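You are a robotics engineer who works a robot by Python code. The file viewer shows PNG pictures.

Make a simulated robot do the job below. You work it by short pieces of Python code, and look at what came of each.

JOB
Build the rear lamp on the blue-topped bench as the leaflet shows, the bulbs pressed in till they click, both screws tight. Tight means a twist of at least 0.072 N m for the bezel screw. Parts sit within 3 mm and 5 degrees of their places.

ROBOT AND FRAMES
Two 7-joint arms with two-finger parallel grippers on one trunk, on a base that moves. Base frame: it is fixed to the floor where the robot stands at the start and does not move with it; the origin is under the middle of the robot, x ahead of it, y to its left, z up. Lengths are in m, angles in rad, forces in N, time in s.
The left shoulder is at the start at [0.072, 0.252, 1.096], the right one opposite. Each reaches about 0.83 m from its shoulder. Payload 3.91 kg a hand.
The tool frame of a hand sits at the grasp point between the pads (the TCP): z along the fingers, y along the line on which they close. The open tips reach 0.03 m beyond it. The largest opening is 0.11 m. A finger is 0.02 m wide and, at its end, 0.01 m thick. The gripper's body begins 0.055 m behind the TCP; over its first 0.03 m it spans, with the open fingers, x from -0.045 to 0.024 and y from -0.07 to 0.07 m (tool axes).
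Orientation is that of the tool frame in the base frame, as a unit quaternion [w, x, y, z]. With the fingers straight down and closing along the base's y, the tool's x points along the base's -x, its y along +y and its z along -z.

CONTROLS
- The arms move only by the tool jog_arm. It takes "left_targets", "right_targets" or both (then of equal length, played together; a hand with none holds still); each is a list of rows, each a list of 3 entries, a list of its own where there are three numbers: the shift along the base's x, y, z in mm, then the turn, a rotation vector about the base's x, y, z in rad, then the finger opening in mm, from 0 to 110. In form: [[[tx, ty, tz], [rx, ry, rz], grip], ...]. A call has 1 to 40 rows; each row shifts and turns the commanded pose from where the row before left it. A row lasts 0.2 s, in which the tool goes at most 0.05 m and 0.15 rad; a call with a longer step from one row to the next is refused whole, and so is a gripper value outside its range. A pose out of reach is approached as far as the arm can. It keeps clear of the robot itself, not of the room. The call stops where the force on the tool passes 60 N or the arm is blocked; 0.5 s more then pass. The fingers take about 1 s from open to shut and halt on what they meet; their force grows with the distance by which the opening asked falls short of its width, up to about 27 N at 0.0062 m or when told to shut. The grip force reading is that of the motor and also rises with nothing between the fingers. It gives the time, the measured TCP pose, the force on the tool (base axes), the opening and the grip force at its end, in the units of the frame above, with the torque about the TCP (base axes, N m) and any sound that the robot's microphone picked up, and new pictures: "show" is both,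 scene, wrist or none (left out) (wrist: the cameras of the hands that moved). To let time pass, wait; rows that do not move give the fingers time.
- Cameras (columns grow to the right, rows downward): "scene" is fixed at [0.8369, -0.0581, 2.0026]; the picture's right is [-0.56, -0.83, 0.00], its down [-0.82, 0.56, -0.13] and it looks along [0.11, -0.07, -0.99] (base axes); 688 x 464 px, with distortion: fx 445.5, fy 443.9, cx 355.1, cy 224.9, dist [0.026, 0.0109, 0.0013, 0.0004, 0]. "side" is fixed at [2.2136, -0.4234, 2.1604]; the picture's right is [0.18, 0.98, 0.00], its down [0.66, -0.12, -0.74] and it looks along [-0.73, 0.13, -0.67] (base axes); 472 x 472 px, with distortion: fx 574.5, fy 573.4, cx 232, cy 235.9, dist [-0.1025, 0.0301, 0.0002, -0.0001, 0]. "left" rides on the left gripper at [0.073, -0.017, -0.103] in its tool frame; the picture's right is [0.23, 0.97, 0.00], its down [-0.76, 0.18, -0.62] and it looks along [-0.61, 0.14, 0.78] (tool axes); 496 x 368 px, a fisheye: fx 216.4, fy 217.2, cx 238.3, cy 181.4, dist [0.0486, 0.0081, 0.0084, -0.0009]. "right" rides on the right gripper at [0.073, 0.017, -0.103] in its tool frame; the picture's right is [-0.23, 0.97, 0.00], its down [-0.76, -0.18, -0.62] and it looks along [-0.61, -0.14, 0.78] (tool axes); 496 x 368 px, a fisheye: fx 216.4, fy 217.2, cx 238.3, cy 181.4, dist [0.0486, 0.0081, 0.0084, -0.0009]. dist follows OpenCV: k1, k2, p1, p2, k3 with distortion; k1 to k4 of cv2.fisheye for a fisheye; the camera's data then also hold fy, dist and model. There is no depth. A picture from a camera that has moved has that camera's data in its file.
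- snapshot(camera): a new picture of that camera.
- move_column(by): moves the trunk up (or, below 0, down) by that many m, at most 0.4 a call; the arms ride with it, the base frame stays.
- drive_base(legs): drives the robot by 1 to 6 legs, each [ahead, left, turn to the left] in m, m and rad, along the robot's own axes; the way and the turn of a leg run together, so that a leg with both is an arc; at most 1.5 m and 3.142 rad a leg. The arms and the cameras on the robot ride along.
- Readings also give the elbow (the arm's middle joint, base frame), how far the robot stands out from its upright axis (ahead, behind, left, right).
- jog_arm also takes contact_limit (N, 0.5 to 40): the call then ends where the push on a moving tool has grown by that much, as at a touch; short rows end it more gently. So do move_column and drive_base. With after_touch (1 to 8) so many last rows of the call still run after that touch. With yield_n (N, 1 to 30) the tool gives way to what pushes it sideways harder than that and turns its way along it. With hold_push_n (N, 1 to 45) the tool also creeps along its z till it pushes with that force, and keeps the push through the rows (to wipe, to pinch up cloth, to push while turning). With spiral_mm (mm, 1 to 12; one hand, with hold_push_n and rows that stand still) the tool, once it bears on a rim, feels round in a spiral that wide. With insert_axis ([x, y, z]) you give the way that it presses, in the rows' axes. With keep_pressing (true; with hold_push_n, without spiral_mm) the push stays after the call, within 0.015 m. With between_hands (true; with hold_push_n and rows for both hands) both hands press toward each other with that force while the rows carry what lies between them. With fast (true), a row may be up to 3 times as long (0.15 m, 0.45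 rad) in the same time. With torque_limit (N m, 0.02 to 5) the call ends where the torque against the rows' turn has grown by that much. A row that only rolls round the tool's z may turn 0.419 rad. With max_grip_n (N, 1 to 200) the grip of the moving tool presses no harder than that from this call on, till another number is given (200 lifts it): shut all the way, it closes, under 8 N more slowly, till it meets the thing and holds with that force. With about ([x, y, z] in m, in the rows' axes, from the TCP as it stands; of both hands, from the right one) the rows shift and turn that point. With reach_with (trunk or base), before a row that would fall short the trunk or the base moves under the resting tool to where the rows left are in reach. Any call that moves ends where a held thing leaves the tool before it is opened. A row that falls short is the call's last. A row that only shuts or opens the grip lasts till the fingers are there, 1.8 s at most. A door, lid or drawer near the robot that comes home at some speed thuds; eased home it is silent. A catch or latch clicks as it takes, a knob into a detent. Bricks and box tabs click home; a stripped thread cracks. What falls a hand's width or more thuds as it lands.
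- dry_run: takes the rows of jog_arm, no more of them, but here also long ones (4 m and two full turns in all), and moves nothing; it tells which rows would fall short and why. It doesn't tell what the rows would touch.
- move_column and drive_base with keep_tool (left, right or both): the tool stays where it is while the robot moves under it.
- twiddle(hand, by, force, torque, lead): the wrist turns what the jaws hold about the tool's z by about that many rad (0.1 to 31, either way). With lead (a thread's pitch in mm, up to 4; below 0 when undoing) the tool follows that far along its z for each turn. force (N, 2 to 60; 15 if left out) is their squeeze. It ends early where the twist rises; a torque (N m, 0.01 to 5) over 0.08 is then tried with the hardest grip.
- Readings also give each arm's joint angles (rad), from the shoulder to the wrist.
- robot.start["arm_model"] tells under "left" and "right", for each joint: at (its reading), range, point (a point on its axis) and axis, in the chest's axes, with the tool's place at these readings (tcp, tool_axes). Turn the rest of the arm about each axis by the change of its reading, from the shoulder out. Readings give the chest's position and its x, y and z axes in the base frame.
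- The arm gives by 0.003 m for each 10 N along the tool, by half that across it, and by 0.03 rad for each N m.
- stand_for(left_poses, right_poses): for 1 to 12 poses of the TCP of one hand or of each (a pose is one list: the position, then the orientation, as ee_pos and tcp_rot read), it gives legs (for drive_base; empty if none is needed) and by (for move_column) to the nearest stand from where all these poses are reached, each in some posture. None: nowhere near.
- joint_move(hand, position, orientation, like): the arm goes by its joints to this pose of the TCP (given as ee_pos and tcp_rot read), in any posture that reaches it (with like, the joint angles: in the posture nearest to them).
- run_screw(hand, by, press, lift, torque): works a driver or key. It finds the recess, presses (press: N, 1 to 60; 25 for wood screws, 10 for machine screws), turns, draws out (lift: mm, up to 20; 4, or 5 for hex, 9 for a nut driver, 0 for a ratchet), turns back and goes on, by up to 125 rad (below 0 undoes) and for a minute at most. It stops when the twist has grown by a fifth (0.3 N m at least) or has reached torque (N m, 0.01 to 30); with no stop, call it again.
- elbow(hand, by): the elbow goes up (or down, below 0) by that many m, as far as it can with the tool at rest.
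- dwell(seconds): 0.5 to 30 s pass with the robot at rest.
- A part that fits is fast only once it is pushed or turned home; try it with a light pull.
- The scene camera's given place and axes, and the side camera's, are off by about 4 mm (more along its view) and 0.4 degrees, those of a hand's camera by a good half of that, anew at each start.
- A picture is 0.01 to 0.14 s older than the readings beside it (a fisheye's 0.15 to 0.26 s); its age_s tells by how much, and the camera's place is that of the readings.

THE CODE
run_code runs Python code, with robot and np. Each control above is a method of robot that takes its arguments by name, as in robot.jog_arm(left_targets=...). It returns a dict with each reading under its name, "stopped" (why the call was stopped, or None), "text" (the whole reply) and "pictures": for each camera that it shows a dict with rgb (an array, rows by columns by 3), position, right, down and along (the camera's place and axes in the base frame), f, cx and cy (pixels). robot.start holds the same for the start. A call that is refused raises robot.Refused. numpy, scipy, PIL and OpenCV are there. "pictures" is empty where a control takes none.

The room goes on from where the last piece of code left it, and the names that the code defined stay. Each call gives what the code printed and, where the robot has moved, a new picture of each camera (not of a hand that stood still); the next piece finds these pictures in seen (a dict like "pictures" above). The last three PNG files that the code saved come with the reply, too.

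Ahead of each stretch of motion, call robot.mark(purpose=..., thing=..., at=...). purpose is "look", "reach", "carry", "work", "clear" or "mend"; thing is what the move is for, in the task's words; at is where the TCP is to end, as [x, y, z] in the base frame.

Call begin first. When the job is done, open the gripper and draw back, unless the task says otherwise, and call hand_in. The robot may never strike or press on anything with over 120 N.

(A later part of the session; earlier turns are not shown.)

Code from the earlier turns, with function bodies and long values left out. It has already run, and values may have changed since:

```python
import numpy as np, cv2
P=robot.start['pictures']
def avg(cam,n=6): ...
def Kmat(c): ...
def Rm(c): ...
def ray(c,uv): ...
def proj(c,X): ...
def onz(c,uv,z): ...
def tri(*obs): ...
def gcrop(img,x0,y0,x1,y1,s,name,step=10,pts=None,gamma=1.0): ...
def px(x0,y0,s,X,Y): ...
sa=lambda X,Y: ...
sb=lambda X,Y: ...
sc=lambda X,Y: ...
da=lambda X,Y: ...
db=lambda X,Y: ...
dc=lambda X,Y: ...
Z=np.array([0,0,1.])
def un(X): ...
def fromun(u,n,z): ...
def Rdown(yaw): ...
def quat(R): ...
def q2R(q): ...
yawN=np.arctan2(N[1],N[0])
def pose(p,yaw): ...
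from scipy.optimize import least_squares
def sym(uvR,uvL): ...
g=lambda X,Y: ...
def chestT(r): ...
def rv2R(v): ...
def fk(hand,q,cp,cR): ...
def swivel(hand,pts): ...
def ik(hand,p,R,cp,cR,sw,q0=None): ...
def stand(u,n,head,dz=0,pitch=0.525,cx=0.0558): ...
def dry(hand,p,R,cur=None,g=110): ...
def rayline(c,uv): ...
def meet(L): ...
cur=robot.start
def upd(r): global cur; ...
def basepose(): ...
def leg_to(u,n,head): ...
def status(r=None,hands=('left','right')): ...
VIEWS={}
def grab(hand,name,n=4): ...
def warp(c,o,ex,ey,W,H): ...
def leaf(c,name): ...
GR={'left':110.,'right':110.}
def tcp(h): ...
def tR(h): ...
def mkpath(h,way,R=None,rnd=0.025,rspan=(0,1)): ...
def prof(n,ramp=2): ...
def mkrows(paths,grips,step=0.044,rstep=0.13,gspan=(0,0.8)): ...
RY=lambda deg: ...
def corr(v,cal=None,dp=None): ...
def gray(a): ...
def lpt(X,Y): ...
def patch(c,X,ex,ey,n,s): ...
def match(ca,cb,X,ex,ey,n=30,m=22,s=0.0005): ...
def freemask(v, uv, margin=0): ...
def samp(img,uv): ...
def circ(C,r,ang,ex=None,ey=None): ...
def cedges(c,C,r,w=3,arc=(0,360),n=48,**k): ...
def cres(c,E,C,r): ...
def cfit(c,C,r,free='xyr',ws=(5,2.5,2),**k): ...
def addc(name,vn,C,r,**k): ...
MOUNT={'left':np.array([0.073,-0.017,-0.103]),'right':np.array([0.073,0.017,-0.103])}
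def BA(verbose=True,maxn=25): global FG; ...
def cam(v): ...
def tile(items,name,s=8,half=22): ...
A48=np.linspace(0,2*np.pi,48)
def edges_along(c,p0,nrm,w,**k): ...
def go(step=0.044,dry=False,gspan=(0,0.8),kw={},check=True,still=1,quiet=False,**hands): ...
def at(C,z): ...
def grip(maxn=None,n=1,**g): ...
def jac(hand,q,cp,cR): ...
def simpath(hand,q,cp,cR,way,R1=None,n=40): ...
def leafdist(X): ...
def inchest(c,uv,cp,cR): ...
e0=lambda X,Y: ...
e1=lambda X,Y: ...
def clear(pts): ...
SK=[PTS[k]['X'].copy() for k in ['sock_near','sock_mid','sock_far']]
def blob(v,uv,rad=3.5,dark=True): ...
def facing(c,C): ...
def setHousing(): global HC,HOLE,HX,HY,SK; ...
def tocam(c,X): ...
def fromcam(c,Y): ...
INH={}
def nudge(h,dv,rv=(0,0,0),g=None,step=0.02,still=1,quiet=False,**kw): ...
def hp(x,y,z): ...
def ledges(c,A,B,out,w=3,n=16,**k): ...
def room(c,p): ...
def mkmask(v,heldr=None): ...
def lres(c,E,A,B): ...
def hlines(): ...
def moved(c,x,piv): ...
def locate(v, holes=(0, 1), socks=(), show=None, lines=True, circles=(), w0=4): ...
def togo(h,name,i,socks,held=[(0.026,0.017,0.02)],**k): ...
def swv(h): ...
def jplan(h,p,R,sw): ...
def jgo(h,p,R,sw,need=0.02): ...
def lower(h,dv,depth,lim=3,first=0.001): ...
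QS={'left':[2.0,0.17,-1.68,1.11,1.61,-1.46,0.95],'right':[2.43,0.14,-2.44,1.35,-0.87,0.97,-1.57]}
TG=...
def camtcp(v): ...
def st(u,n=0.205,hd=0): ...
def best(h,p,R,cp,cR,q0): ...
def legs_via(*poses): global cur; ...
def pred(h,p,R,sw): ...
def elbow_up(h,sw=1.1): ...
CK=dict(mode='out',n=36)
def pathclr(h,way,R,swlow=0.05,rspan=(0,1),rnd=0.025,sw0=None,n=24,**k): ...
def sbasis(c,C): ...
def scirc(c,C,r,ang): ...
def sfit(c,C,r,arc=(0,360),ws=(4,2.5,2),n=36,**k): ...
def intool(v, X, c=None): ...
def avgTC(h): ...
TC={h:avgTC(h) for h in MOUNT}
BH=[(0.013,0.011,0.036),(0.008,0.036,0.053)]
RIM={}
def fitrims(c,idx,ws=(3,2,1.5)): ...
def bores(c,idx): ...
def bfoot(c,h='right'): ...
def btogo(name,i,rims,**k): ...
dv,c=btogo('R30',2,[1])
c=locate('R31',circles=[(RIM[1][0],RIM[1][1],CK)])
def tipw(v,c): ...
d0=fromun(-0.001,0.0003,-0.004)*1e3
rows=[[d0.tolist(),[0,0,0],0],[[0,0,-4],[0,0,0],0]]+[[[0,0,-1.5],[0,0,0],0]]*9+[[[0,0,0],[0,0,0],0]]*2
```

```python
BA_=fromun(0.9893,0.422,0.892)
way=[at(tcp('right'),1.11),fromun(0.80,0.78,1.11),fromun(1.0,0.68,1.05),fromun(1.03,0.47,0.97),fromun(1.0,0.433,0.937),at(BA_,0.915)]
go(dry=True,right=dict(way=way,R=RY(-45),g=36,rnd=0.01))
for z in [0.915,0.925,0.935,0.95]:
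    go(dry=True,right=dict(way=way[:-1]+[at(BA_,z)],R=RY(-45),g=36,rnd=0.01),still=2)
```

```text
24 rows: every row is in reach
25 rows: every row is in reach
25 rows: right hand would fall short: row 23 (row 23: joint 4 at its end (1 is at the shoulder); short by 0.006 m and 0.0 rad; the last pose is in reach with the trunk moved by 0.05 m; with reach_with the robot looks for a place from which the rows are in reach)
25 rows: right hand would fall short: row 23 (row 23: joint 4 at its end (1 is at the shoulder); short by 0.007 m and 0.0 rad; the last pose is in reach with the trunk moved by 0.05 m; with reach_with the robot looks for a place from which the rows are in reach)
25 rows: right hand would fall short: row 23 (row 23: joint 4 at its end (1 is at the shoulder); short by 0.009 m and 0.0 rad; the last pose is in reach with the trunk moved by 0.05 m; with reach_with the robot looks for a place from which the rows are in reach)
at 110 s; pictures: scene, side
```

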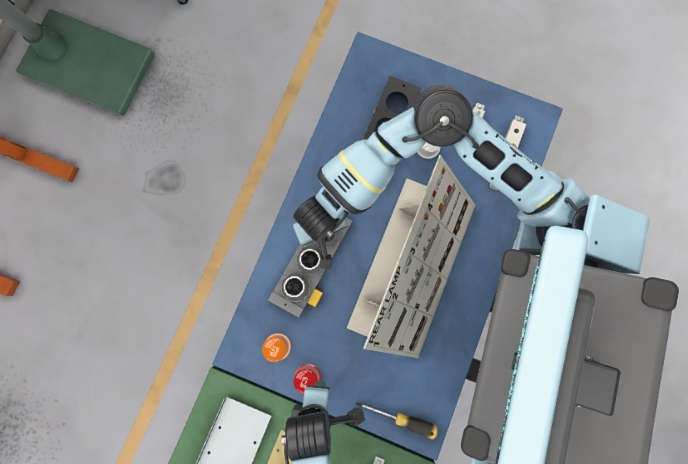

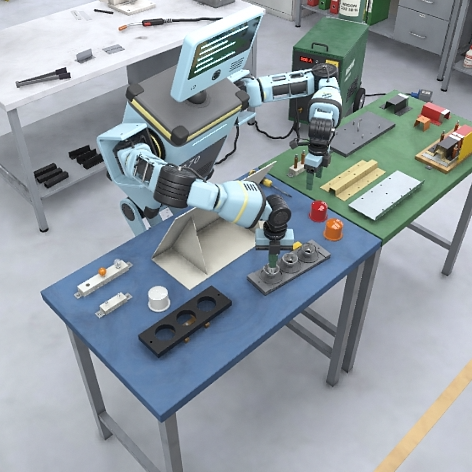

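```python
def emu(standp,X,R):
    u,n,hd=standp;x,y,h=basepose();Rz=rv2R(Z*(h-(yawN+hd)))
    return np.array([x,y,0])+Rz@(np.array(X)-fromun(u,n,0)),Rz@R
def dry_at(standp,h,way,R,**k):
    w=[emu(standp,p,R)[0] for p in way];go(dry=True,**{h:dict(way=w,R=emu(standp,way[0],R)[1],**k)})
B3=fromun(0.9312,0.422,0.892)
for sp in [(0.485,0.178,0.3),(0.475,0.165,0.35),(0.475,0.165,0.45),(0.465,0.153,0.45),(0.45,0.137,0.5)]:
    cp,cR=stand(sp[0],sp[1],yawN+sp[2],0.065,0.425,0.037);sh=fk('right',QS['right'],cp,cR)[2][1]
    print(sp,'scan %.3f'%np.hypot(sp[0]-0.255,sp[1]-0.34),'b3 dist %.3f'%np.linalg.norm((B3-sh)[:2]),' '.join('%s:%s'%(nm,best('right',p,RY(-45),cp,cR,QS['right'])) for nm,p in TG))
    dry_at(sp,'right',[fromun(0.65,0.78,1.1),fromun(0.80,0.78,1.11),fromun(0.98,0.66,1.05),at(B3,0.97),at(B3,0.915)],RY(-45))
```

```text
(0.485, 0.178, 0.3) scan 0.281 b3 dist 0.251 holeN:0.048@0.85 near:0.055@0.81 mid:0.054@0.73 far:0.043@0.62 holeF:0.032@0.54
25 rows: every row is in reach
(0.475, 0.165, 0.35) scan 0.281 b3 dist 0.266 holeN:0.050@0.82 near:0.055@0.78 mid:0.052@0.68 far:0.037@0.57 holeF:0.025@0.48
25 rows: right hand would fall short: row 22 (row 22: joint 2 at its end (1 is at the shoulder); short by 0.014 m and 0.0 rad; another posture of the arm reaches the last pose; with reach_with the robot looks for a place from which the rows are in reach)
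(0.475, 0.165, 0.45) scan 0.281 b3 dist 0.271 holeN:0.053@0.77 near:0.056@0.70 mid:0.054@0.59 far:0.036@0.45 holeF:0.017@0.34
26 rows: right hand would fall short: row 22, 23, 24, 25 (row 22: joint 2 at its end (1 is at the shoulder); short by 0.037 m and 0.017 rad; another posture of the arm reaches the last pose; with reach_with the robot looks for a place from which the rows are in reach)
(0.465, 0.153, 0.45) scan 0.281 b3 dist 0.285 holeN:0.053@0.76 near:0.055@0.70 mid:0.051@0.58 far:0.029@0.45 holeF:0.012@0.35
27 rows: right hand would fall short: row 23, 24, 25 (row 23: joint 2 at its end (1 is at the shoulder); short by 0.027 m and 0.0 rad; another posture of the arm reaches the last pose; with reach_with the robot looks for a place from which the rows are in reach)
(0.45, 0.137, 0.5) scan 0.281 b3 dist 0.309 holeN:0.052@0.71 near:0.053@0.65 mid:0.042@0.53 far:0.018@0.38 holeF:0.013@0.47
28 rows: right hand would fall short: row 24, 25, 26, 27 (row 24: joint 2 at its end (1 is at the shoulder); short by 0.038 m and 0.017 rad; another posture of the arm reaches the last pose; with reach_with the robot looks for a place from which the rows are in reach)
at 110 s; pictures: scene, side
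```

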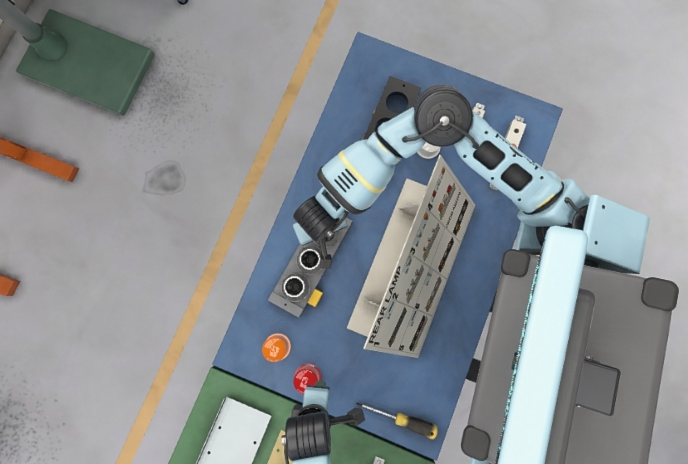

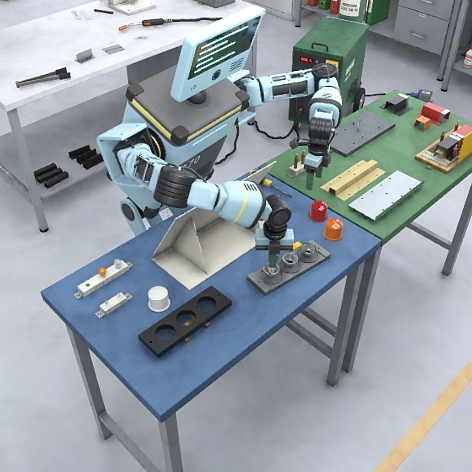

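```python
for sp in [(0.475,0.165,0.26),(0.47,0.158,0.28),(0.465,0.152,0.28)]:
    cp,cR=stand(sp[0],sp[1],yawN+sp[2],0.065,0.425,0.037);sh=fk('right',QS['right'],cp,cR)[2][1]
    print(sp,'scan %.3f'%np.hypot(sp[0]-0.255,sp[1]-0.34),'b3 dist %.3f'%np.linalg.norm((B3-sh)[:2]),' '.join('%s:%s'%(nm,best('right',p,RY(-45),cp,cR,QS['right'])) for nm,p in TG))
    for b in [B3,BA_]:
        print([ik('right',at(b,z),RY(-45),cp,cR,0.0,[2,2.4,-1.7,2.3,-1.7,1.5,-2.3])[0].round(2) for z in (0.97,0.915)])
        dry_at(sp,'right',[fromun(0.65,0.78,1.1),fromun(0.80,0.78,1.11),fromun(0.98,0.66,1.05),at(b,0.97),at(b,0.915)],RY(-45))
```

```text
(0.475, 0.165, 0.26) scan 0.281 b3 dist 0.266 holeN:0.034@0.86 near:0.042@0.83 mid:0.044@0.75 far:0.035@0.65 holeF:0.026@0.58
[array([ 2.  ,  2.43, -1.58,  2.48, -1.58,  1.57, -2.05]), array([ 2.11,  2.43, -1.84,  2.46, -1.78,  1.52, -2.06])]
25 rows: every row is in reach
[array([ 2.  ,  2.45, -1.58,  2.3 , -1.58,  1.57, -2.25]), array([ 2.11,  2.46, -1.8 ,  2.28, -1.74,  1.51, -2.26])]
24 rows: every row is in reach
(0.47, 0.158, 0.28) scan 0.282 b3 dist 0.274 holeN:0.034@0.85 near:0.041@0.81 mid:0.042@0.74 far:0.032@0.64 holeF:0.023@0.56
[array([ 2.  ,  2.45, -1.58,  2.45, -1.58,  1.57, -2.07]), array([ 2.11,  2.45, -1.83,  2.43, -1.77,  1.52, -2.08])]
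25 rows: every row is in reach
[array([ 2.  ,  2.47, -1.58,  2.27, -1.58,  1.57, -2.27]), array([ 2.11,  2.47, -1.79,  2.25, -1.73,  1.51, -2.27])]
25 rows: every row is in reach
(0.465, 0.152, 0.28) scan 0.282 b3 dist 0.281 holeN:0.031@0.84 near:0.038@0.81 mid:0.039@0.73 far:0.029@0.64 holeF:0.020@0.57
[array([ 2.  ,  2.43, -1.58,  2.43, -1.58,  1.57, -2.08]), array([ 2.11,  2.43, -1.83,  2.41, -1.76,  1.51, -2.08])]
25 rows: every row is in reach
[array([ 2.  ,  2.44, -1.58,  2.25, -1.58,  1.57, -2.27]), array([ 2.11,  2.45, -1.79,  2.23, -1.73,  1.51, -2.28])]
25 rows: every row is in reach
at 110 s; pictures: scene, side
```

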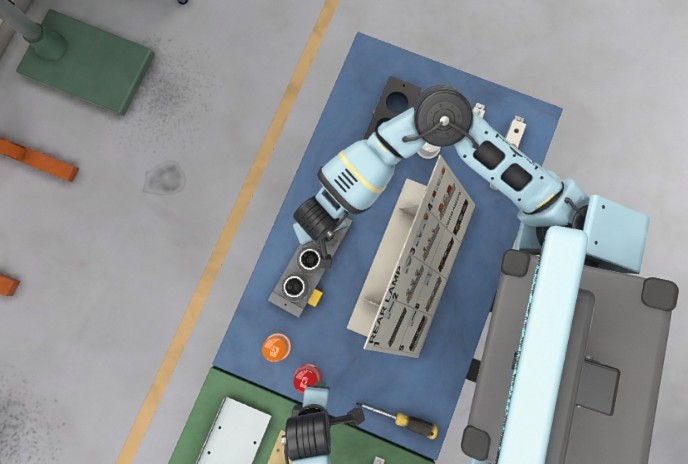

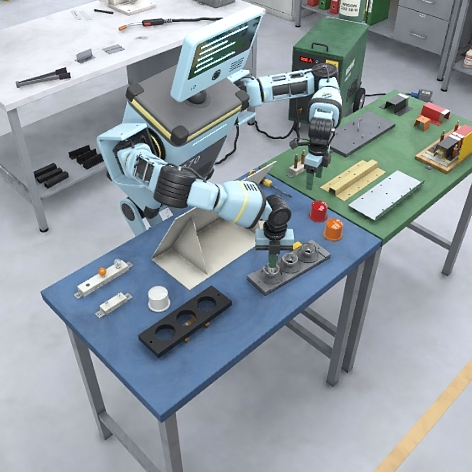

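```python
print('pin top',un(tri((cam('L2'),(432,169)),(cam('L1'),(436,143)))[0]))
robot.mark(purpose='reach',thing='amber bulb',at=at(BA_,0.915).tolist())
way=[at(tcp('right'),1.11),fromun(0.80,0.78,1.11),fromun(1.02,0.68,1.05),fromun(1.10,0.50,1.02)]
assert pathclr('right',way,RY(-55),swlow=0.0)>0.02
go(right=dict(way=way,R=RY(-55),g=38),gspan=(0.1,0.6),still=0)
upd(robot.drive_base(legs=legs_via((0.474,0.162,0.285))));status()
go(right=dict(way=[at(BA_,0.975),at(BA_,0.945)],R=RY(-45)),still=2,step=0.035)
grab('right','R32',6);c=corr(VIEWS['R32'])
C,r,E,q=sfit(c,BA_,0.012,chan=[-0.3,0,1],sign=1,arc=(130,410));Ca=onz(c,proj(c,C),0.892);print(un(Ca),r,q,intool('R32',Ca))
```

```text
pin top [-0.1044  0.4716  0.8461]
arm clr 0.048 at [0.62 0.79 1.1 ] hand clr 0.077 ik err 0.000
t 114.9 stopped None base [0.5198 0.2353] hd 0.114 chest z 1.1764
right tcp [1.1018 0.4998 1.0188] rv [ 0.004 -0.001 -0.962] F [0.4, 0.9, 0.5] w 0.0381 g 0.1 sw -0.10 clr 0.204 q [ 2.03  2.16 -1.46  2.05 -1.52  1.71 -2.18]
  > right joints allow a turn about the tool's z of: [5.236, -0.698]
  > stops so far: 2
t 116.4 stopped None base [0.4791 0.1661] hd 0.284 chest z 1.1765
left tcp [0.1327 0.517  0.9934] rv [-0.007 -0.002  0.459] F [0.5, 0.0, 0.5] w 0.0716 g 0.1 sw 0.12 clr 0.247 q [ 2.19  0.91 -1.77  2.07  1.67 -1.48  1.32]
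right tcp [1.0045 0.5224 1.0197] rv [ 0.005  0.001 -0.793] F [0.3, -0.8, 0.7] w 0.0381 g 0.0 sw -0.11 clr 0.168 q [ 2.03  2.16 -1.46  2.05 -1.52  1.71 -2.17]
  > stops so far: 2
t 118.4 stopped None base [0.479  0.1658] hd 0.284 chest z 1.173
right tcp [0.9886 0.4236 0.9435] rv [ 0.    -0.006 -0.781] F [0.7, 0.4, 0.1] w 0.0381 g 0.1 sw -0.00 clr 0.183 q [ 2.05  2.5  -1.7   2.3  -1.67  1.54 -2.27]
  > right joints allow a turn about the tool's z of: [5.236, -0.698]
  > stops so far: 2
[0.9894 0.4211 0.892 ] 0.011699419372590567 (36, np.float64(0.11)) [ 0.002  -0.0013  0.0521]
at 118 s; pictures: scene, right, left, side
```

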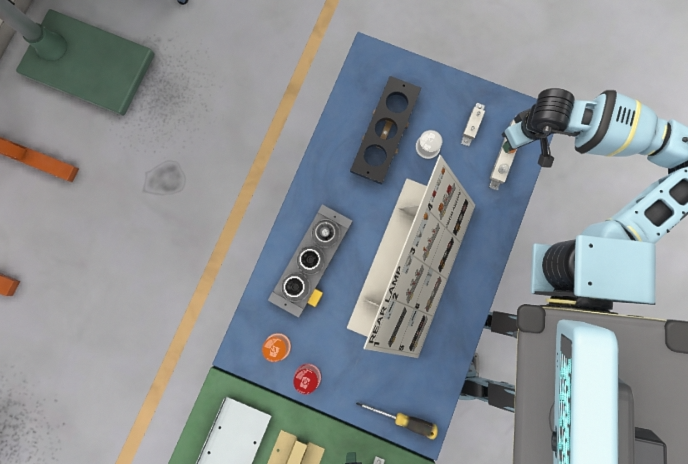

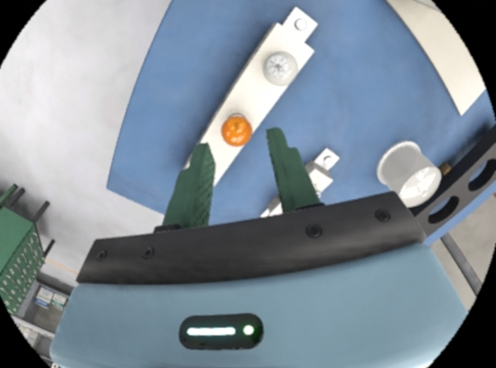

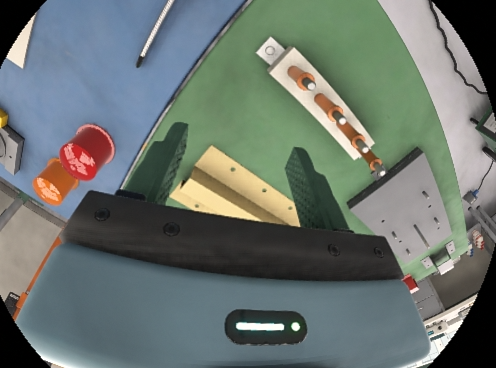

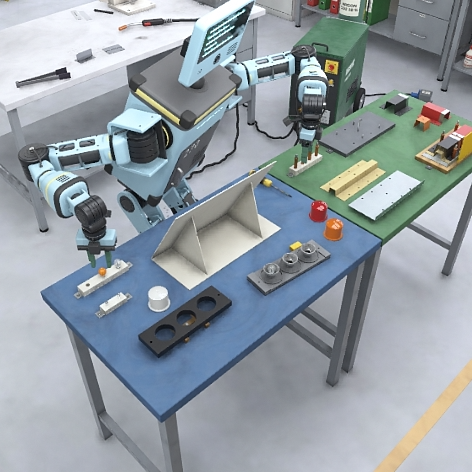

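```python
def tool_nudge(h,cur_in_tool,want,**k): return nudge(h,tR(h)@(np.array(cur_in_tool)-np.array(want)),**k)
tool_nudge('right',intool('R32',Ca),[0.0008,0.0008,0.0240],g=33,still=0,quiet=True)
grip(maxn=10,n=1,right=0)
grab('right','R33',6);c=corr(VIEWS['R33'])
C,r,E,q=sfit(c,Ca,0.012,chan=[-0.3,0,1],sign=1,arc=(200,340));C2,r2,E2,q2=sfit(c,Ca,0.012,chan=[-0.3,0,1],sign=1,arc=(140,400));G0=onz(c,proj(c,C2),0.892);print(r,q,r2,q2,intool('R33',G0),intool('R33',onz(c,proj(c,C),0.892)))
gcrop(VIEWS['R33']['rgb'],210,115,270,175,12,'a.png',pts=E2)
INH['right']=dict(G=tocam(c,G0),ax=Rm(c)@Z)
assert 0.019<cur['right_gripper_width']<0.026
robot.mark(purpose='carry',thing='amber bulb',at=at(SK[0],0.925).tolist())
way=[at(tcp('right'),0.96),fromun(1.0,0.47,1.0),fromun(0.99,0.68,1.06),fromun(0.80,0.78,1.12),fromun(0.55,0.80,1.12),at(SK[0],1.11)]
assert pathclr('right',way,RY(-45),swlow=-0.05)>0.02
go(right=dict(way=way,R=RY(-45)),still=0)
```

```text
t 120.8 stopped None base [0.479  0.1658] hd 0.284 chest z 1.1785
right tcp [0.99   0.4191 0.9162] rv [-0.005 -0.003 -0.785] F [-0.3, -0.7, -0.8] w 0.0233 g 8.1 sw 0.03 clr 0.177 q [ 2.07  2.5  -1.81  2.28 -1.75  1.48 -2.28]
  > right joints allow a turn about the tool's z of: [5.236, -0.698]
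  > stops so far: 2
0.011546319568905455 (36, np.float64(0.12)) 0.01123201376709572 (36, np.float64(0.3)) [-0.0009  0.0005  0.0238] [-0.0005  0.0005  0.0238]
arm clr 0.047 at [0.45 0.8  1.11] hand clr 0.079 ik err 0.000
t 125.9 stopped None base [0.479  0.1658] hd 0.284 chest z 1.1706
right tcp [0.4517 0.8008 1.1089] rv [ 0.006  0.    -0.787] F [-0.1, 0.3, 0.3] w 0.0233 g 7.7 sw -0.03 clr 0.044 q [ 2.19  0.34 -1.5   1.07 -1.48  1.78 -1.32]
  > right joints allow a turn about the tool's z of: [4.363, -1.571]
  > stops so far: 2
at 126 s; pictures: scene, right, side, a.png
```

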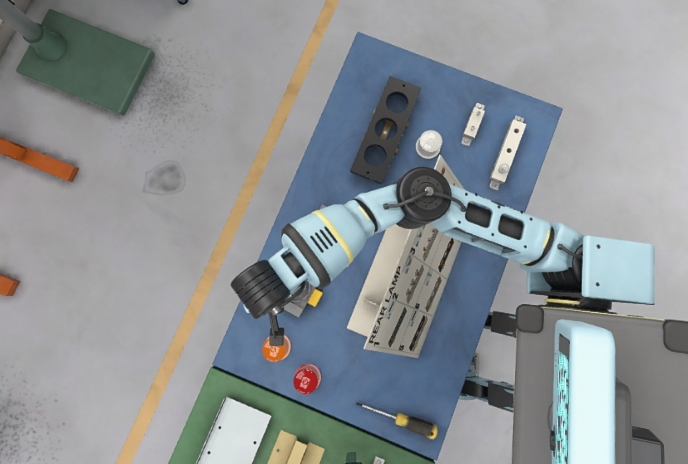

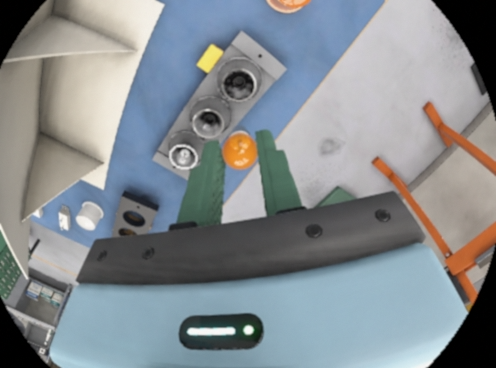

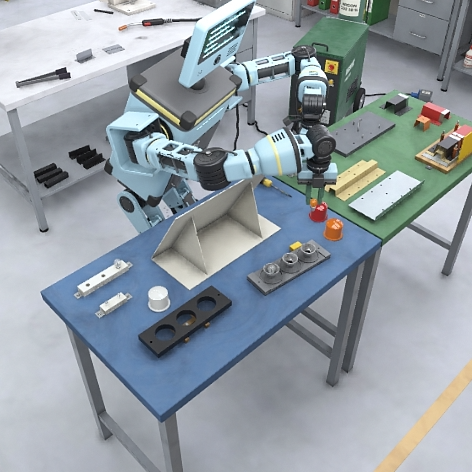

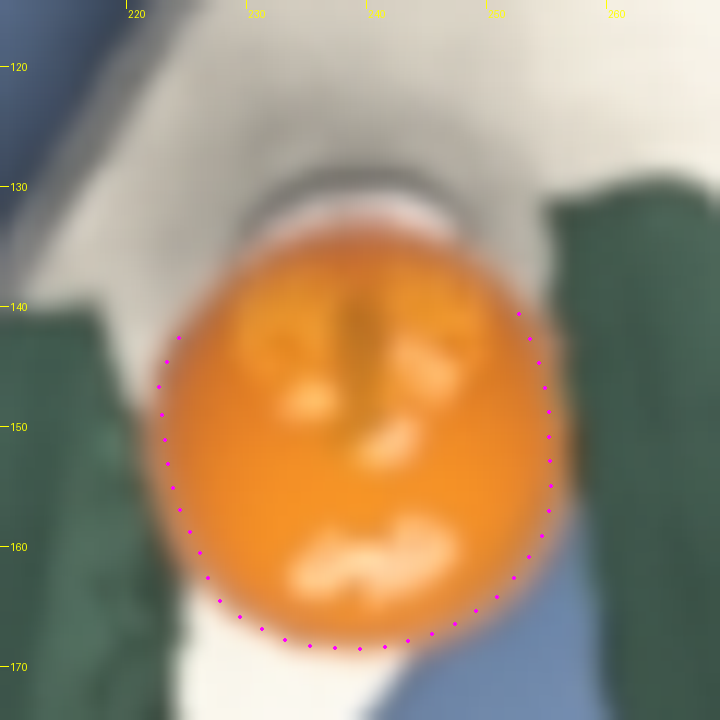

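```python
elbow_up('right')
grab('right','R34',6);mkmask('R34',BH);c=locate('R34',show='a.png');fitrims(c,[0,1]);bores(c,[0])
c0=corr(VIEWS['R34']);G=fromcam(c0,INH['right']['G']);E=[]
for arc in [(215,325),(60,120)]:
    ang=np.radians(np.linspace(*arc,16));p0=proj(c0,scirc(c0,G,0.012,ang));nr=proj(c0,scirc(c0,G,0.0126,ang))-p0;nr/=np.linalg.norm(nr,axis=1)[:,None]
    E.append(edges_along(c0,p0,nr,2.5,chan=[1,0,-1],sign=-1)[0])
E=np.vstack(E);cc=least_squares(lambda x:np.hypot(*(E-x[:2]).T)-x[2],[239,150,18],loss='cauchy',f_scale=0.3).x;print(cc,proj(c0,G))
c3=corr(VIEWS['R33']);G0=onz(c3,cc[:2],0.892);INH['right']['G']=tocam(c3,G0);print(intool('R33',G0))
gcrop(VIEWS['R34']['rgb'],210,115,270,175,12,'b.png',pts=E)
F,ax=bfoot(c);dv=SK[0]-F;print(un(dv)*1e3,un(ax))
print([pred('right',at(SK[0],z),RY(-45),swv('right')-3*(1.11-z))[0] for z in (1.0,0.96,0.935,0.925)])
```

```text
t 128.0 stopped None base [0.479  0.1658] hd 0.284 chest z 1.1697
right tcp [0.4521 0.8004 1.1105] rv [ 0.006  0.005 -0.781] F [1.0, -0.2, -0.5] w 0.0233 g 7.8 sw 0.97 clr 0.145 q [ 2.65  0.15 -2.5   1.08 -0.6   1.34 -1.59]
  > stops so far: 2
R34 hand is off its reading by [ 0.31 -2.22  1.9 ] [-0.4 -0.3 -2.2] med res 0.11 n 65
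rim 0 [0.8868 0.1925] 0.0254 (42, 45, 0.16)
rim 1 [ 0.8858 -0.1363] 0.0255 (48, 48, 0.15)
bore 0 [0.0847 0.3138] 0.0063 (34, 34, 0.14)
[239.512  150.9781  17.7435] [239.3732 152.0123]
[-0.0001  0.0007  0.0238]
[   0.5318    0.4771 -177.6855] [ 0.0003 -0.0089  1.    ]
[np.float64(0.078), np.float64(0.046), np.float64(0.024), np.float64(0.015)]
at 128 s; pictures: scene, side, a.png, b.png
```

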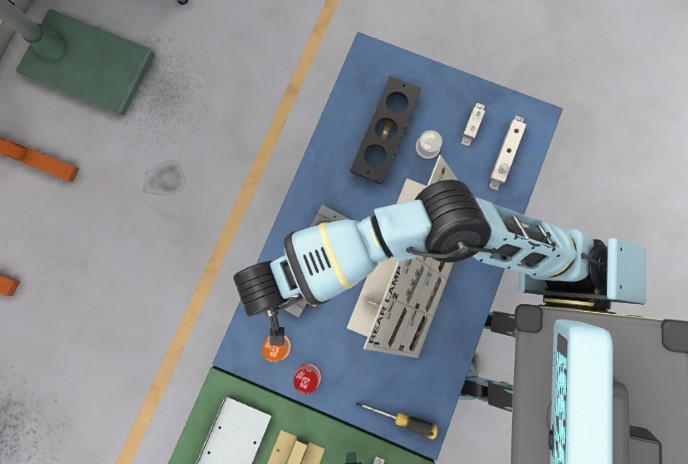

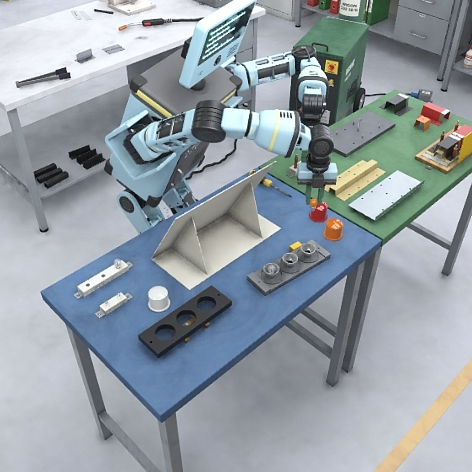

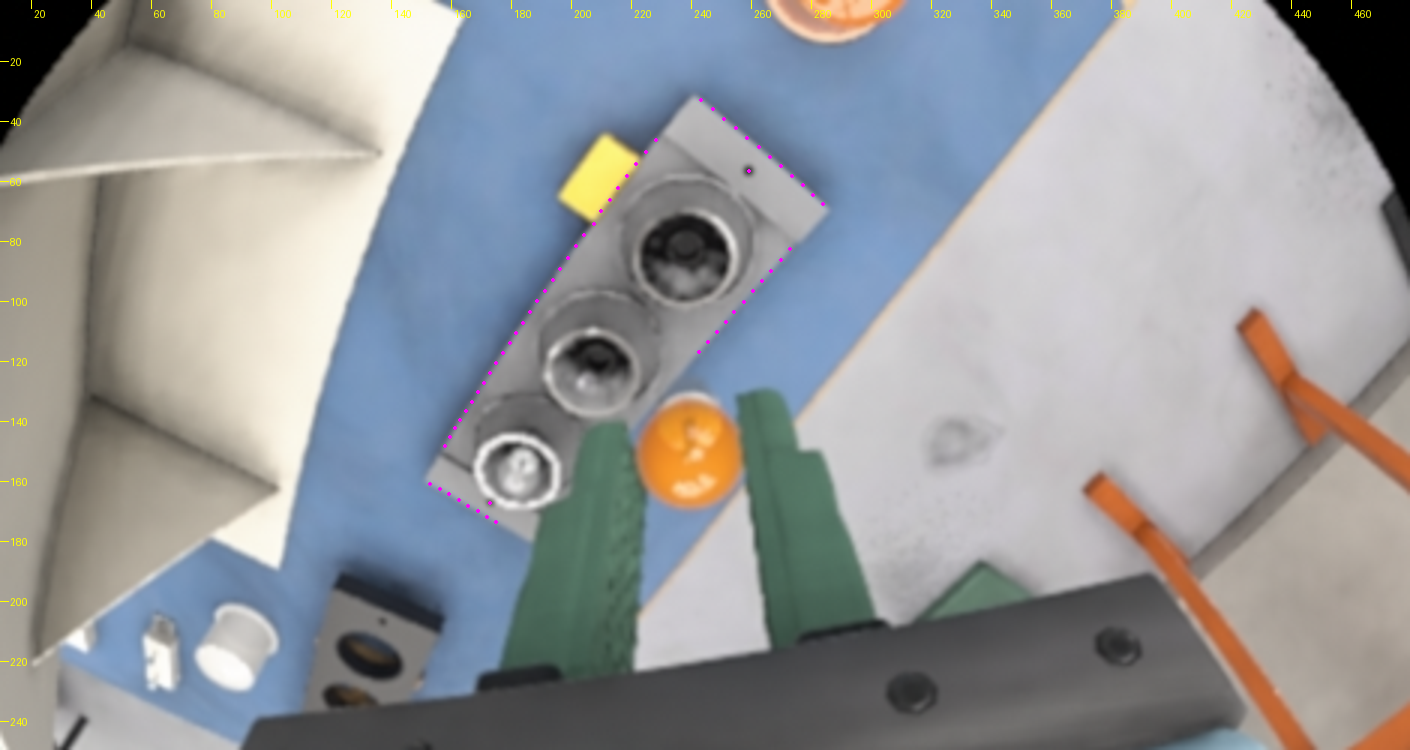

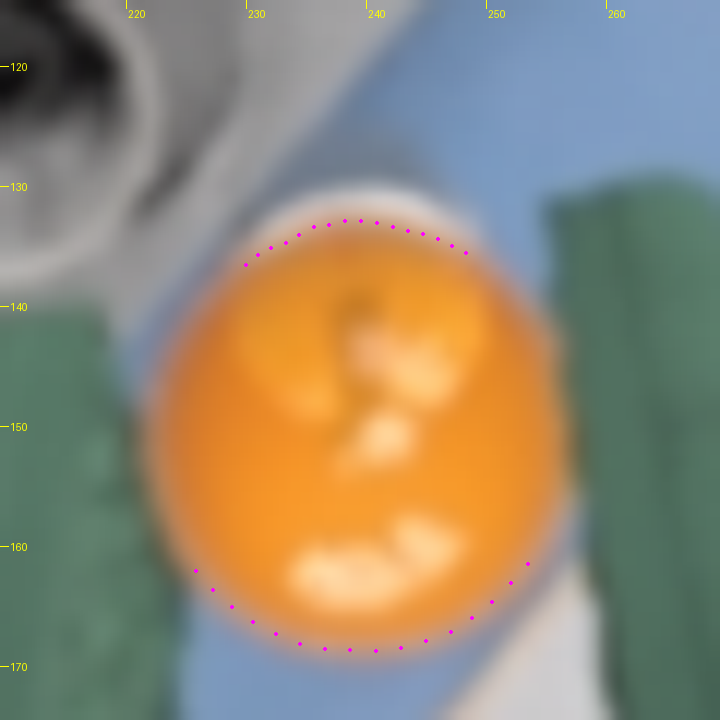

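```python
nudge('right',dv+[0,0,0.035],step=0.044,still=0)
elbow_up('right')
upd(robot.dwell(seconds=0.5))
dv,c=btogo('R35',0,[])
nudge('right',dv+[0,0,0.0032],step=0.02,still=3)
dv,c=btogo('R36',0,[],show='a.png')
```

```text
t 129.7 stopped None base [0.479  0.1658] hd 0.284 chest z 1.1724
right tcp [0.4502 0.8009 0.9701] rv [ 0.006  0.005 -0.785] F [0.1, 0.4, 0.3] w 0.0233 g 8.3 sw 0.62 clr 0.063 q [ 2.31  0.29 -2.21  1.18 -1.05  1.22 -1.38]
  > right joints allow a turn about the tool's z of: [4.538, -1.571]
  > stops so far: 2
t 130.9 stopped None base [0.479  0.1658] hd 0.284 chest z 1.1694
right tcp [0.4513 0.801  0.969 ] rv [ 0.003  0.003 -0.783] F [0.5, 0.0, 0.4] w 0.0233 g 8.2 sw 0.96 clr 0.073 q [ 2.45  0.16 -2.53  1.18 -0.71  1.07 -1.52]
  > stops so far: 2
R35 hand is off its reading by [ 1.04 -1.21 -0.32] [ 0.7 -0.1 -2.4] med res 0.08 n 52
to go [  1.0591  -0.4042 -36.2385] axis [ 0.0032 -0.009   1.    ]
t 132.9 stopped None base [0.479  0.1658] hd 0.284 chest z 1.1695
right tcp [0.452  0.8003 0.9353] rv [-0.002  0.001 -0.779] F [0.3, 0.1, 0.4] w 0.0233 g 8.1 sw 0.85 clr 0.055 q [ 2.35  0.2  -2.44  1.18 -0.86  1.07 -1.46]
  > right joints allow a turn about the tool's z of: [4.538, -1.571]
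  > stops so far: 2
R36 hand is off its reading by [ 1.64 -0.94  0.59] [-0.3 -0.8 -0.2] med res 0.09 n 52
to go [-1.2135  0.9157 -2.7815] axis [-0.0017 -0.0042  1.    ]
at 133 s; pictures: scene, right, side, a.png, b.png
```

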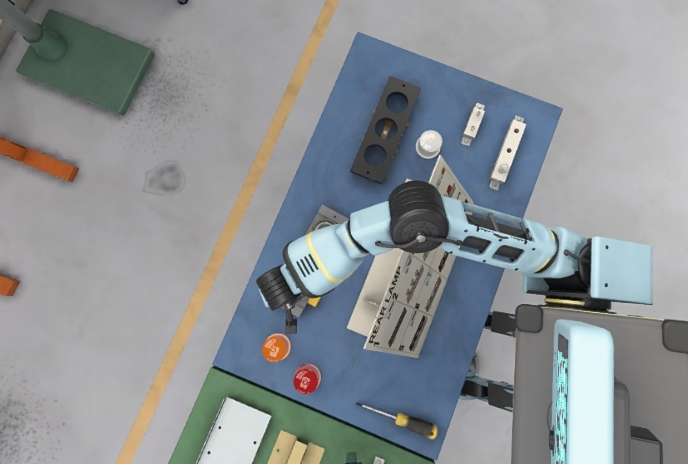

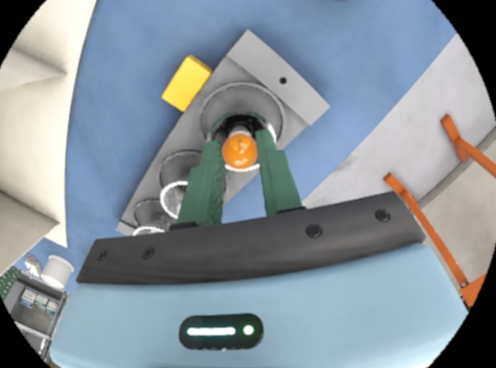

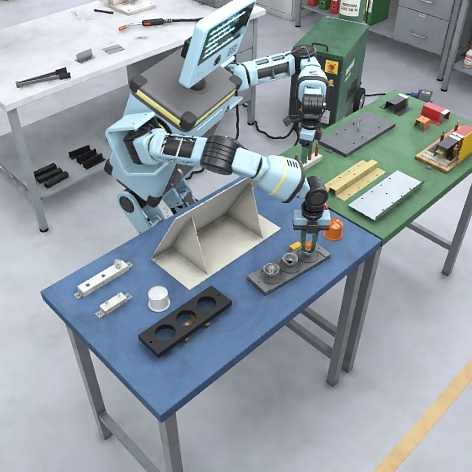

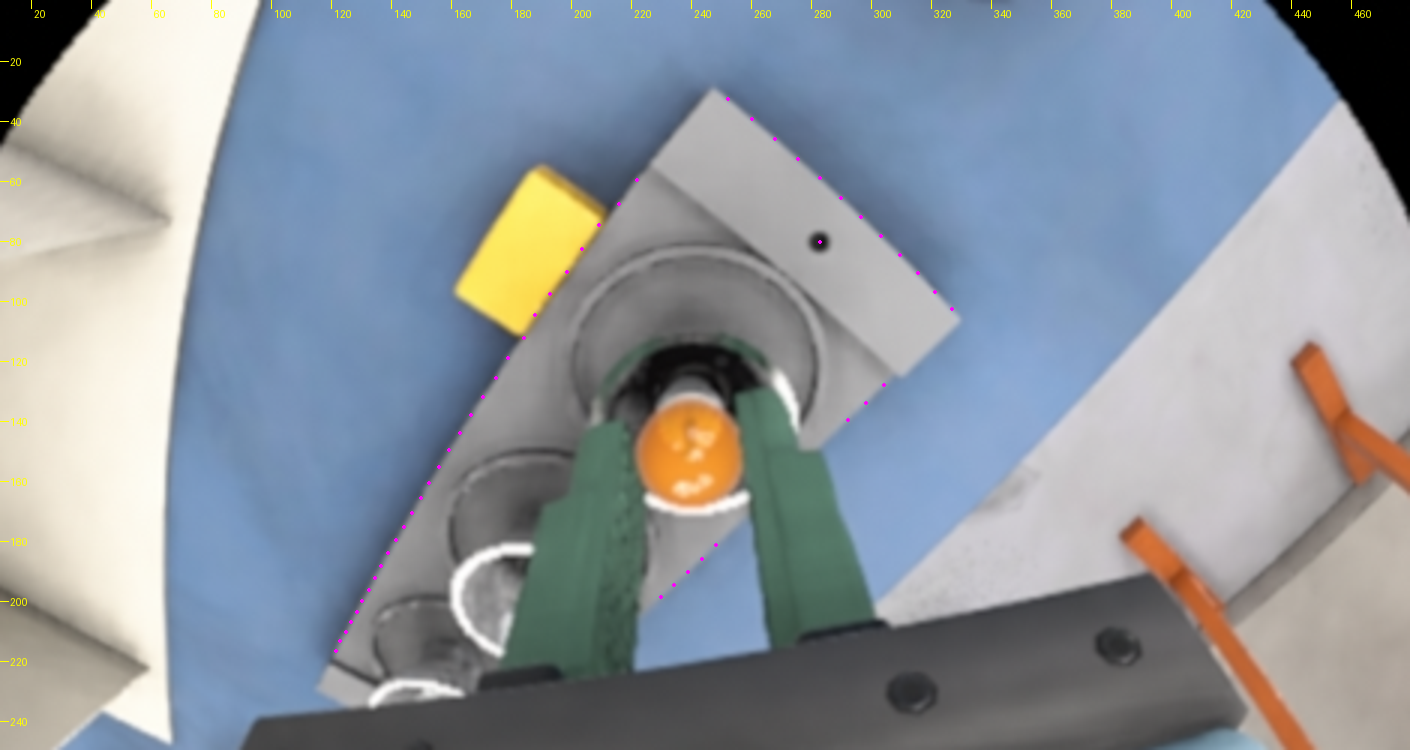

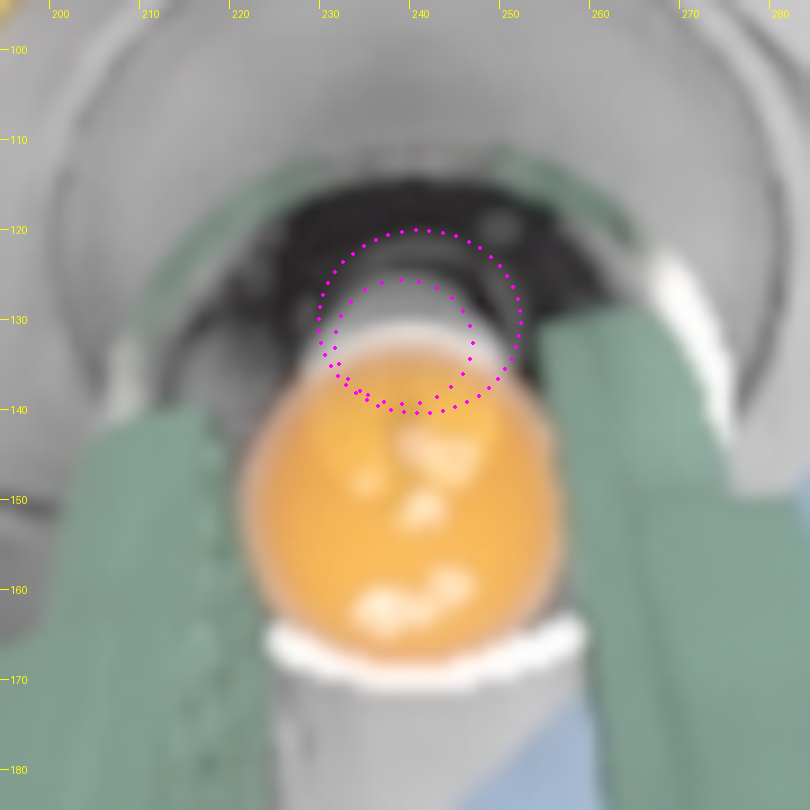

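```python
def insert_bulb(i,rims,tag,dv):
    for k in range(3):
        if np.hypot(dv[0],dv[1])<0.00075 and -dv[2]<0.0045: break
        nudge('right',[dv[0]*0.8,dv[1]*0.8,min(0,dv[2]+0.0025)],still=3,quiet=True);dv,c=btogo(tag+str(k),i,rims)
    else:
        if np.hypot(dv[0],dv[1])>0.0008: return None
    robot.mark(purpose='work',thing='bulb',at=at(SK[i],0.926).tolist())
    dz=(dv[2]-0.0052)*1e3/5
    rows=[[[dv[0]*600,dv[1]*600,dz],[0,0,0],0]]+[[[0,0,dz],[0,0,0],0]]*4+[[[0,0,0],[0,0,0],0]]*2
    upd(robot.jog_arm(right_targets=rows,contact_limit=5));status(hands=('right',))
    if cur['stopped']: upd(robot.dwell(seconds=0.5))
    return btogo(tag+'in',i,rims)[0]
dv=insert_bulb(0,[],'R37',dv)
```

```text
R370 hand is off its reading by [ 0.71 -1.48  2.15] [ 0.  -0.4 -2.1] med res 0.09 n 51
to go [-0.6943 -0.1057 -2.6247] axis [-0.0021 -0.0048  1.    ]
t 136.0 stopped stopped in row 6 (right hand): the force on the tool changed by as much as was asked; the commanded pose now lies on the row's line, as far along as the tool got base [0.479  0.1658] hd 0.284 chest z 1.1462
right tcp [0.4529 0.8017 0.9261] rv [-0.005 -0.001 -0.779] F [0.4, -1.2, 2.9] w 0.0233 g 7.5 sw 0.74 clr 0.042 q [ 2.39  0.26 -2.33  1.21 -0.95  1.13 -1.4 ]
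  > right joints allow a turn about the tool's z of: [4.538, -1.571]
  > stops so far: 2
  > stopped in row 6 (right hand): the force on the tool changed by as much as was asked; the commanded pose now lies on the row's line, as far along as the tool got
R37in hand is off its reading by [ 1.45 -1.14  0.73] [-0.4 -1.  -1.2] med res 0.1 n 53
to go [-0.4072  0.4416  5.8058] axis [ 0.0001 -0.0044  1.    ]
at 136 s; pictures: scene, right, left, side, b.png
```

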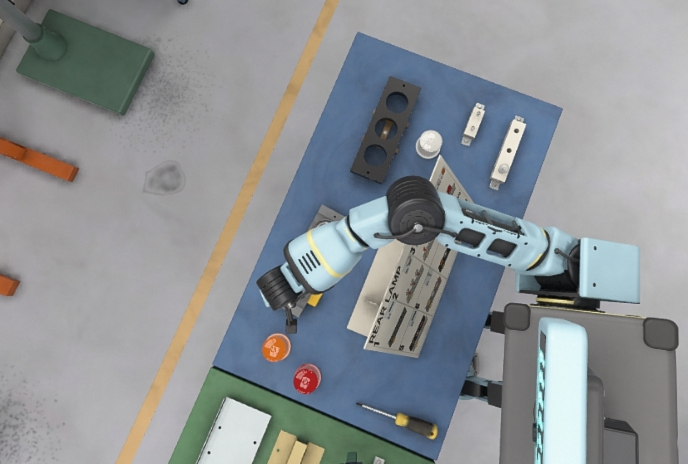

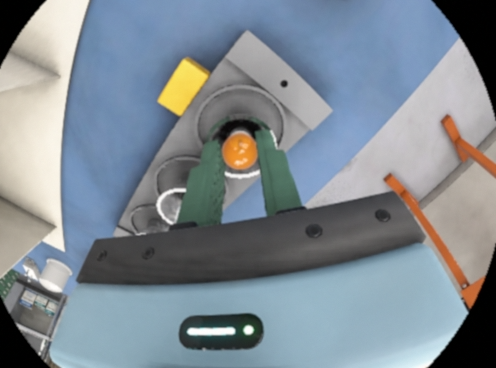

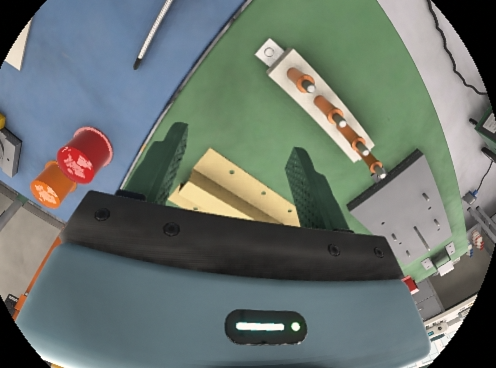

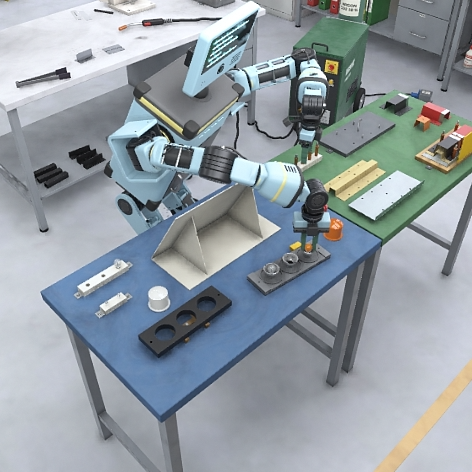

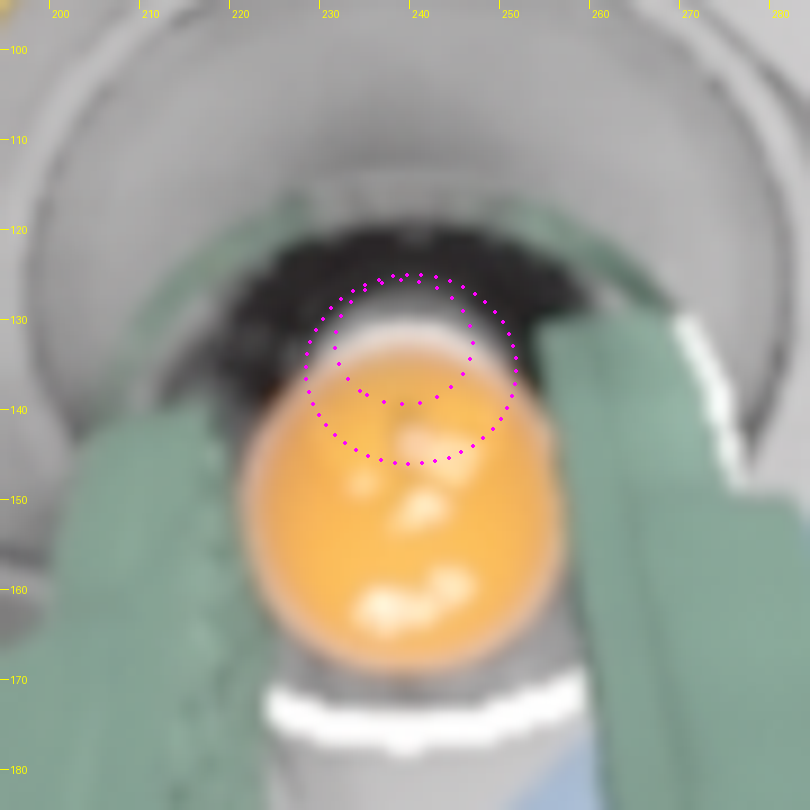

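```python
def press_bulb(i,rims,tag):
    rows=[[[0,0,1.0],[0,0,0],31],[[0,0,0],[0,0,0],31],[[0,0,8],[0,0,0],31],[[0,0,10],[0,0,0],31],[[0,0,4],[0,0,0],31],[[0,0,0],[0,0,0],0]]
    upd(robot.jog_arm(right_targets=rows,max_grip_n=20));GR['right']=0.;status(hands=('right',))
    grab('right',tag,4);mkmask(tag);c=locate(tag,circles=[(RIM[j][0],RIM[j][1],CK) for j in rims]);t=tipw(tag,c);print('tip',un(t-at(SK[i],0)))
    gcrop(VIEWS[tag]['rgb'],195,75,285,165,7,'b.png',pts=np.r_[proj(c,scirc(c,at(SK[i],0.900),0.012,A48))],gamma=0.8)
    d0=(at(SK[i],t[2]-0.003)-t)*1e3*[0.8,0.8,1];n=int(round((t[2]-0.003-0.9055)/0.0015))
    rows=[[d0.tolist(),[0,0,0],0]]+[[[0,0,-1.5],[0,0,0],0]]*n+[[[0,0,0],[0,0,0],0]]*2
    upd(robot.jog_arm(right_targets=rows,contact_limit=14));status(hands=('right',))
press_bulb(0,[],'R38');status(hands=('left',))
print('pin top',un(tri((cam('D0'),(296,155.5)),(corr(P_L0:=dict(P['left'],hand='left')),(175.5,87.5)))[0]))
```

```text
t 138.9 stopped None base [0.479  0.1658] hd 0.284 chest z 1.1459
right tcp [0.4529 0.8026 0.9484] rv [-0.001  0.003 -0.779] F [0.1, 0.2, -0.1] w 0.0002 g 21.0 sw 0.70 clr 0.049 q [ 2.42  0.27 -2.29  1.22 -0.97  1.18 -1.4 ]
  > right joints allow a turn about the tool's z of: [4.538, -1.571]
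  > stops so far: 2
R38 hand is off its reading by [ 2.12 -0.79  0.57] [ 0.1 -0.4 -0.2] med res 0.11 n 49
tip [ 0.0004 -0.0005  0.9205]
t 141.3 stopped None base [0.479  0.1658] hd 0.284 chest z 1.1461
right tcp [0.4522 0.8028 0.9396] rv [-0.001  0.005 -0.783] F [-1.0, -2.3, 10.1] w 0.0002 g 20.8 sw 0.70 clr 0.044 q [ 2.4   0.27 -2.29  1.21 -0.98  1.17 -1.39]
  > right joints allow a turn about the tool's z of: [4.538, -1.571]
  > heard: snap
  > stops so far: 2
t 141.3 stopped None base [0.479  0.1658] hd 0.284 chest z 1.1461
left tcp [0.1322 0.5135 0.9899] rv [-0.01   0.003  0.462] F [0.7, -0.6, -0.7] w 0.0716 g 0.1 sw 0.13 clr 0.246 q [ 2.32  0.92 -1.77  2.09  1.74 -1.52  1.33]
  > right joints allow a turn about the tool's z of: [4.538, -1.571]
  > heard: snap
  > stops so far: 2
pin top [0.1145 0.4514 0.9319]
at 141 s; pictures: scene, right, side, b.png
```

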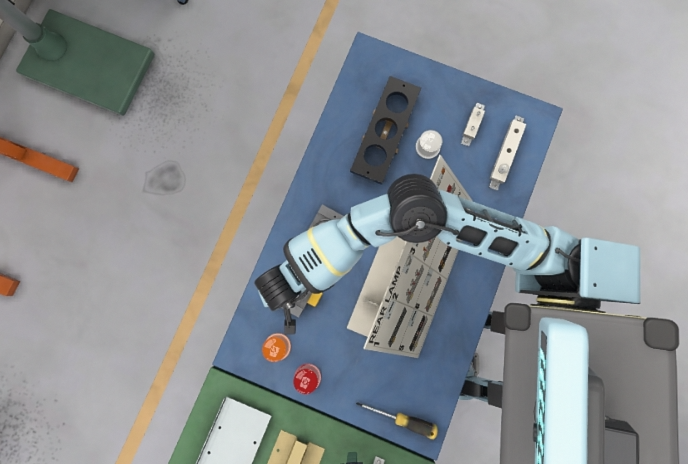

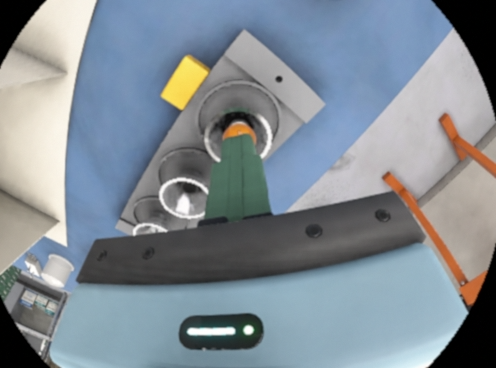

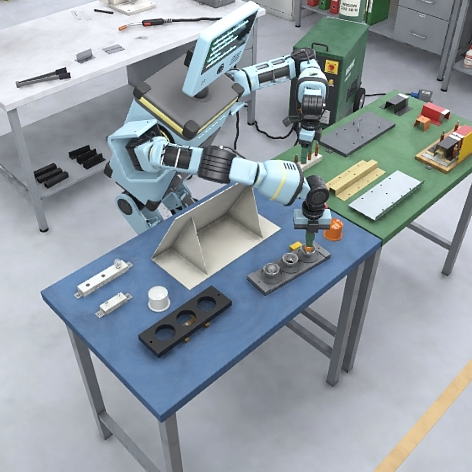

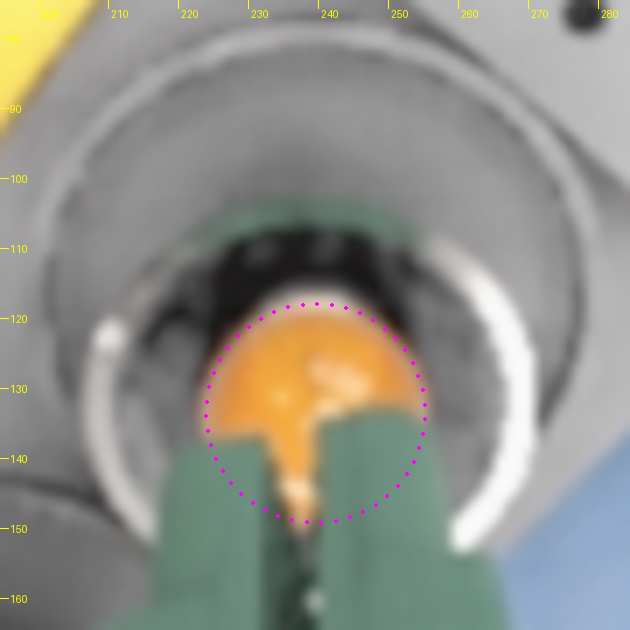

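```python
robot.mark(purpose='reach',thing='bulb',at=at(B3,0.915).tolist())
way=[at(tcp('right'),1.13),fromun(0.80,0.78,1.12),fromun(0.99,0.68,1.06),fromun(0.97,0.47,0.99),at(B3,0.96),at(B3,0.94)]
assert pathclr('right',way,RY(-45),swlow=-0.05)>0.02
go(right=dict(way=way,R=RY(-45),g=38,rnd=0.018),gspan=(0.1,0.6),still=2)
grab('right','R39',6);c=corr(VIEWS['R39'])
C,r,E,q=sfit(c,B3,0.012,arc=(150,390),chan=[1/3]*3,sign=1,thr=1.5);Cb=onz(c,proj(c,C),0.892);print(un(Cb),r,q,intool('R39',Cb))
gcrop(VIEWS['R39']['rgb'],205,100,275,170,12,'a.png',pts=E)
```

```text
arm clr 0.037 at [0.49 0.8  1.13] hand clr 0.058 ik err 0.000
t 147.2 stopped None base [0.479  0.1658] hd 0.284 chest z 1.146
right tcp [0.9311 0.4199 0.9329] rv [ 0.001 -0.003 -0.785] F [0.3, -0.7, 0.5] w 0.0375 g 0.0 sw -0.02 clr 0.143 q [ 2.08  2.52 -1.64  2.49 -1.63  1.58 -2.1 ]
  > right joints allow a turn about the tool's z of: [5.061, -0.873]
  > stops so far: 2
[0.9292 0.4204 0.892 ] 0.013325764914650694 (33, np.float64(0.31)) [0.0007 0.0015 0.0409]
at 147 s; pictures: scene, right, side, a.png
```

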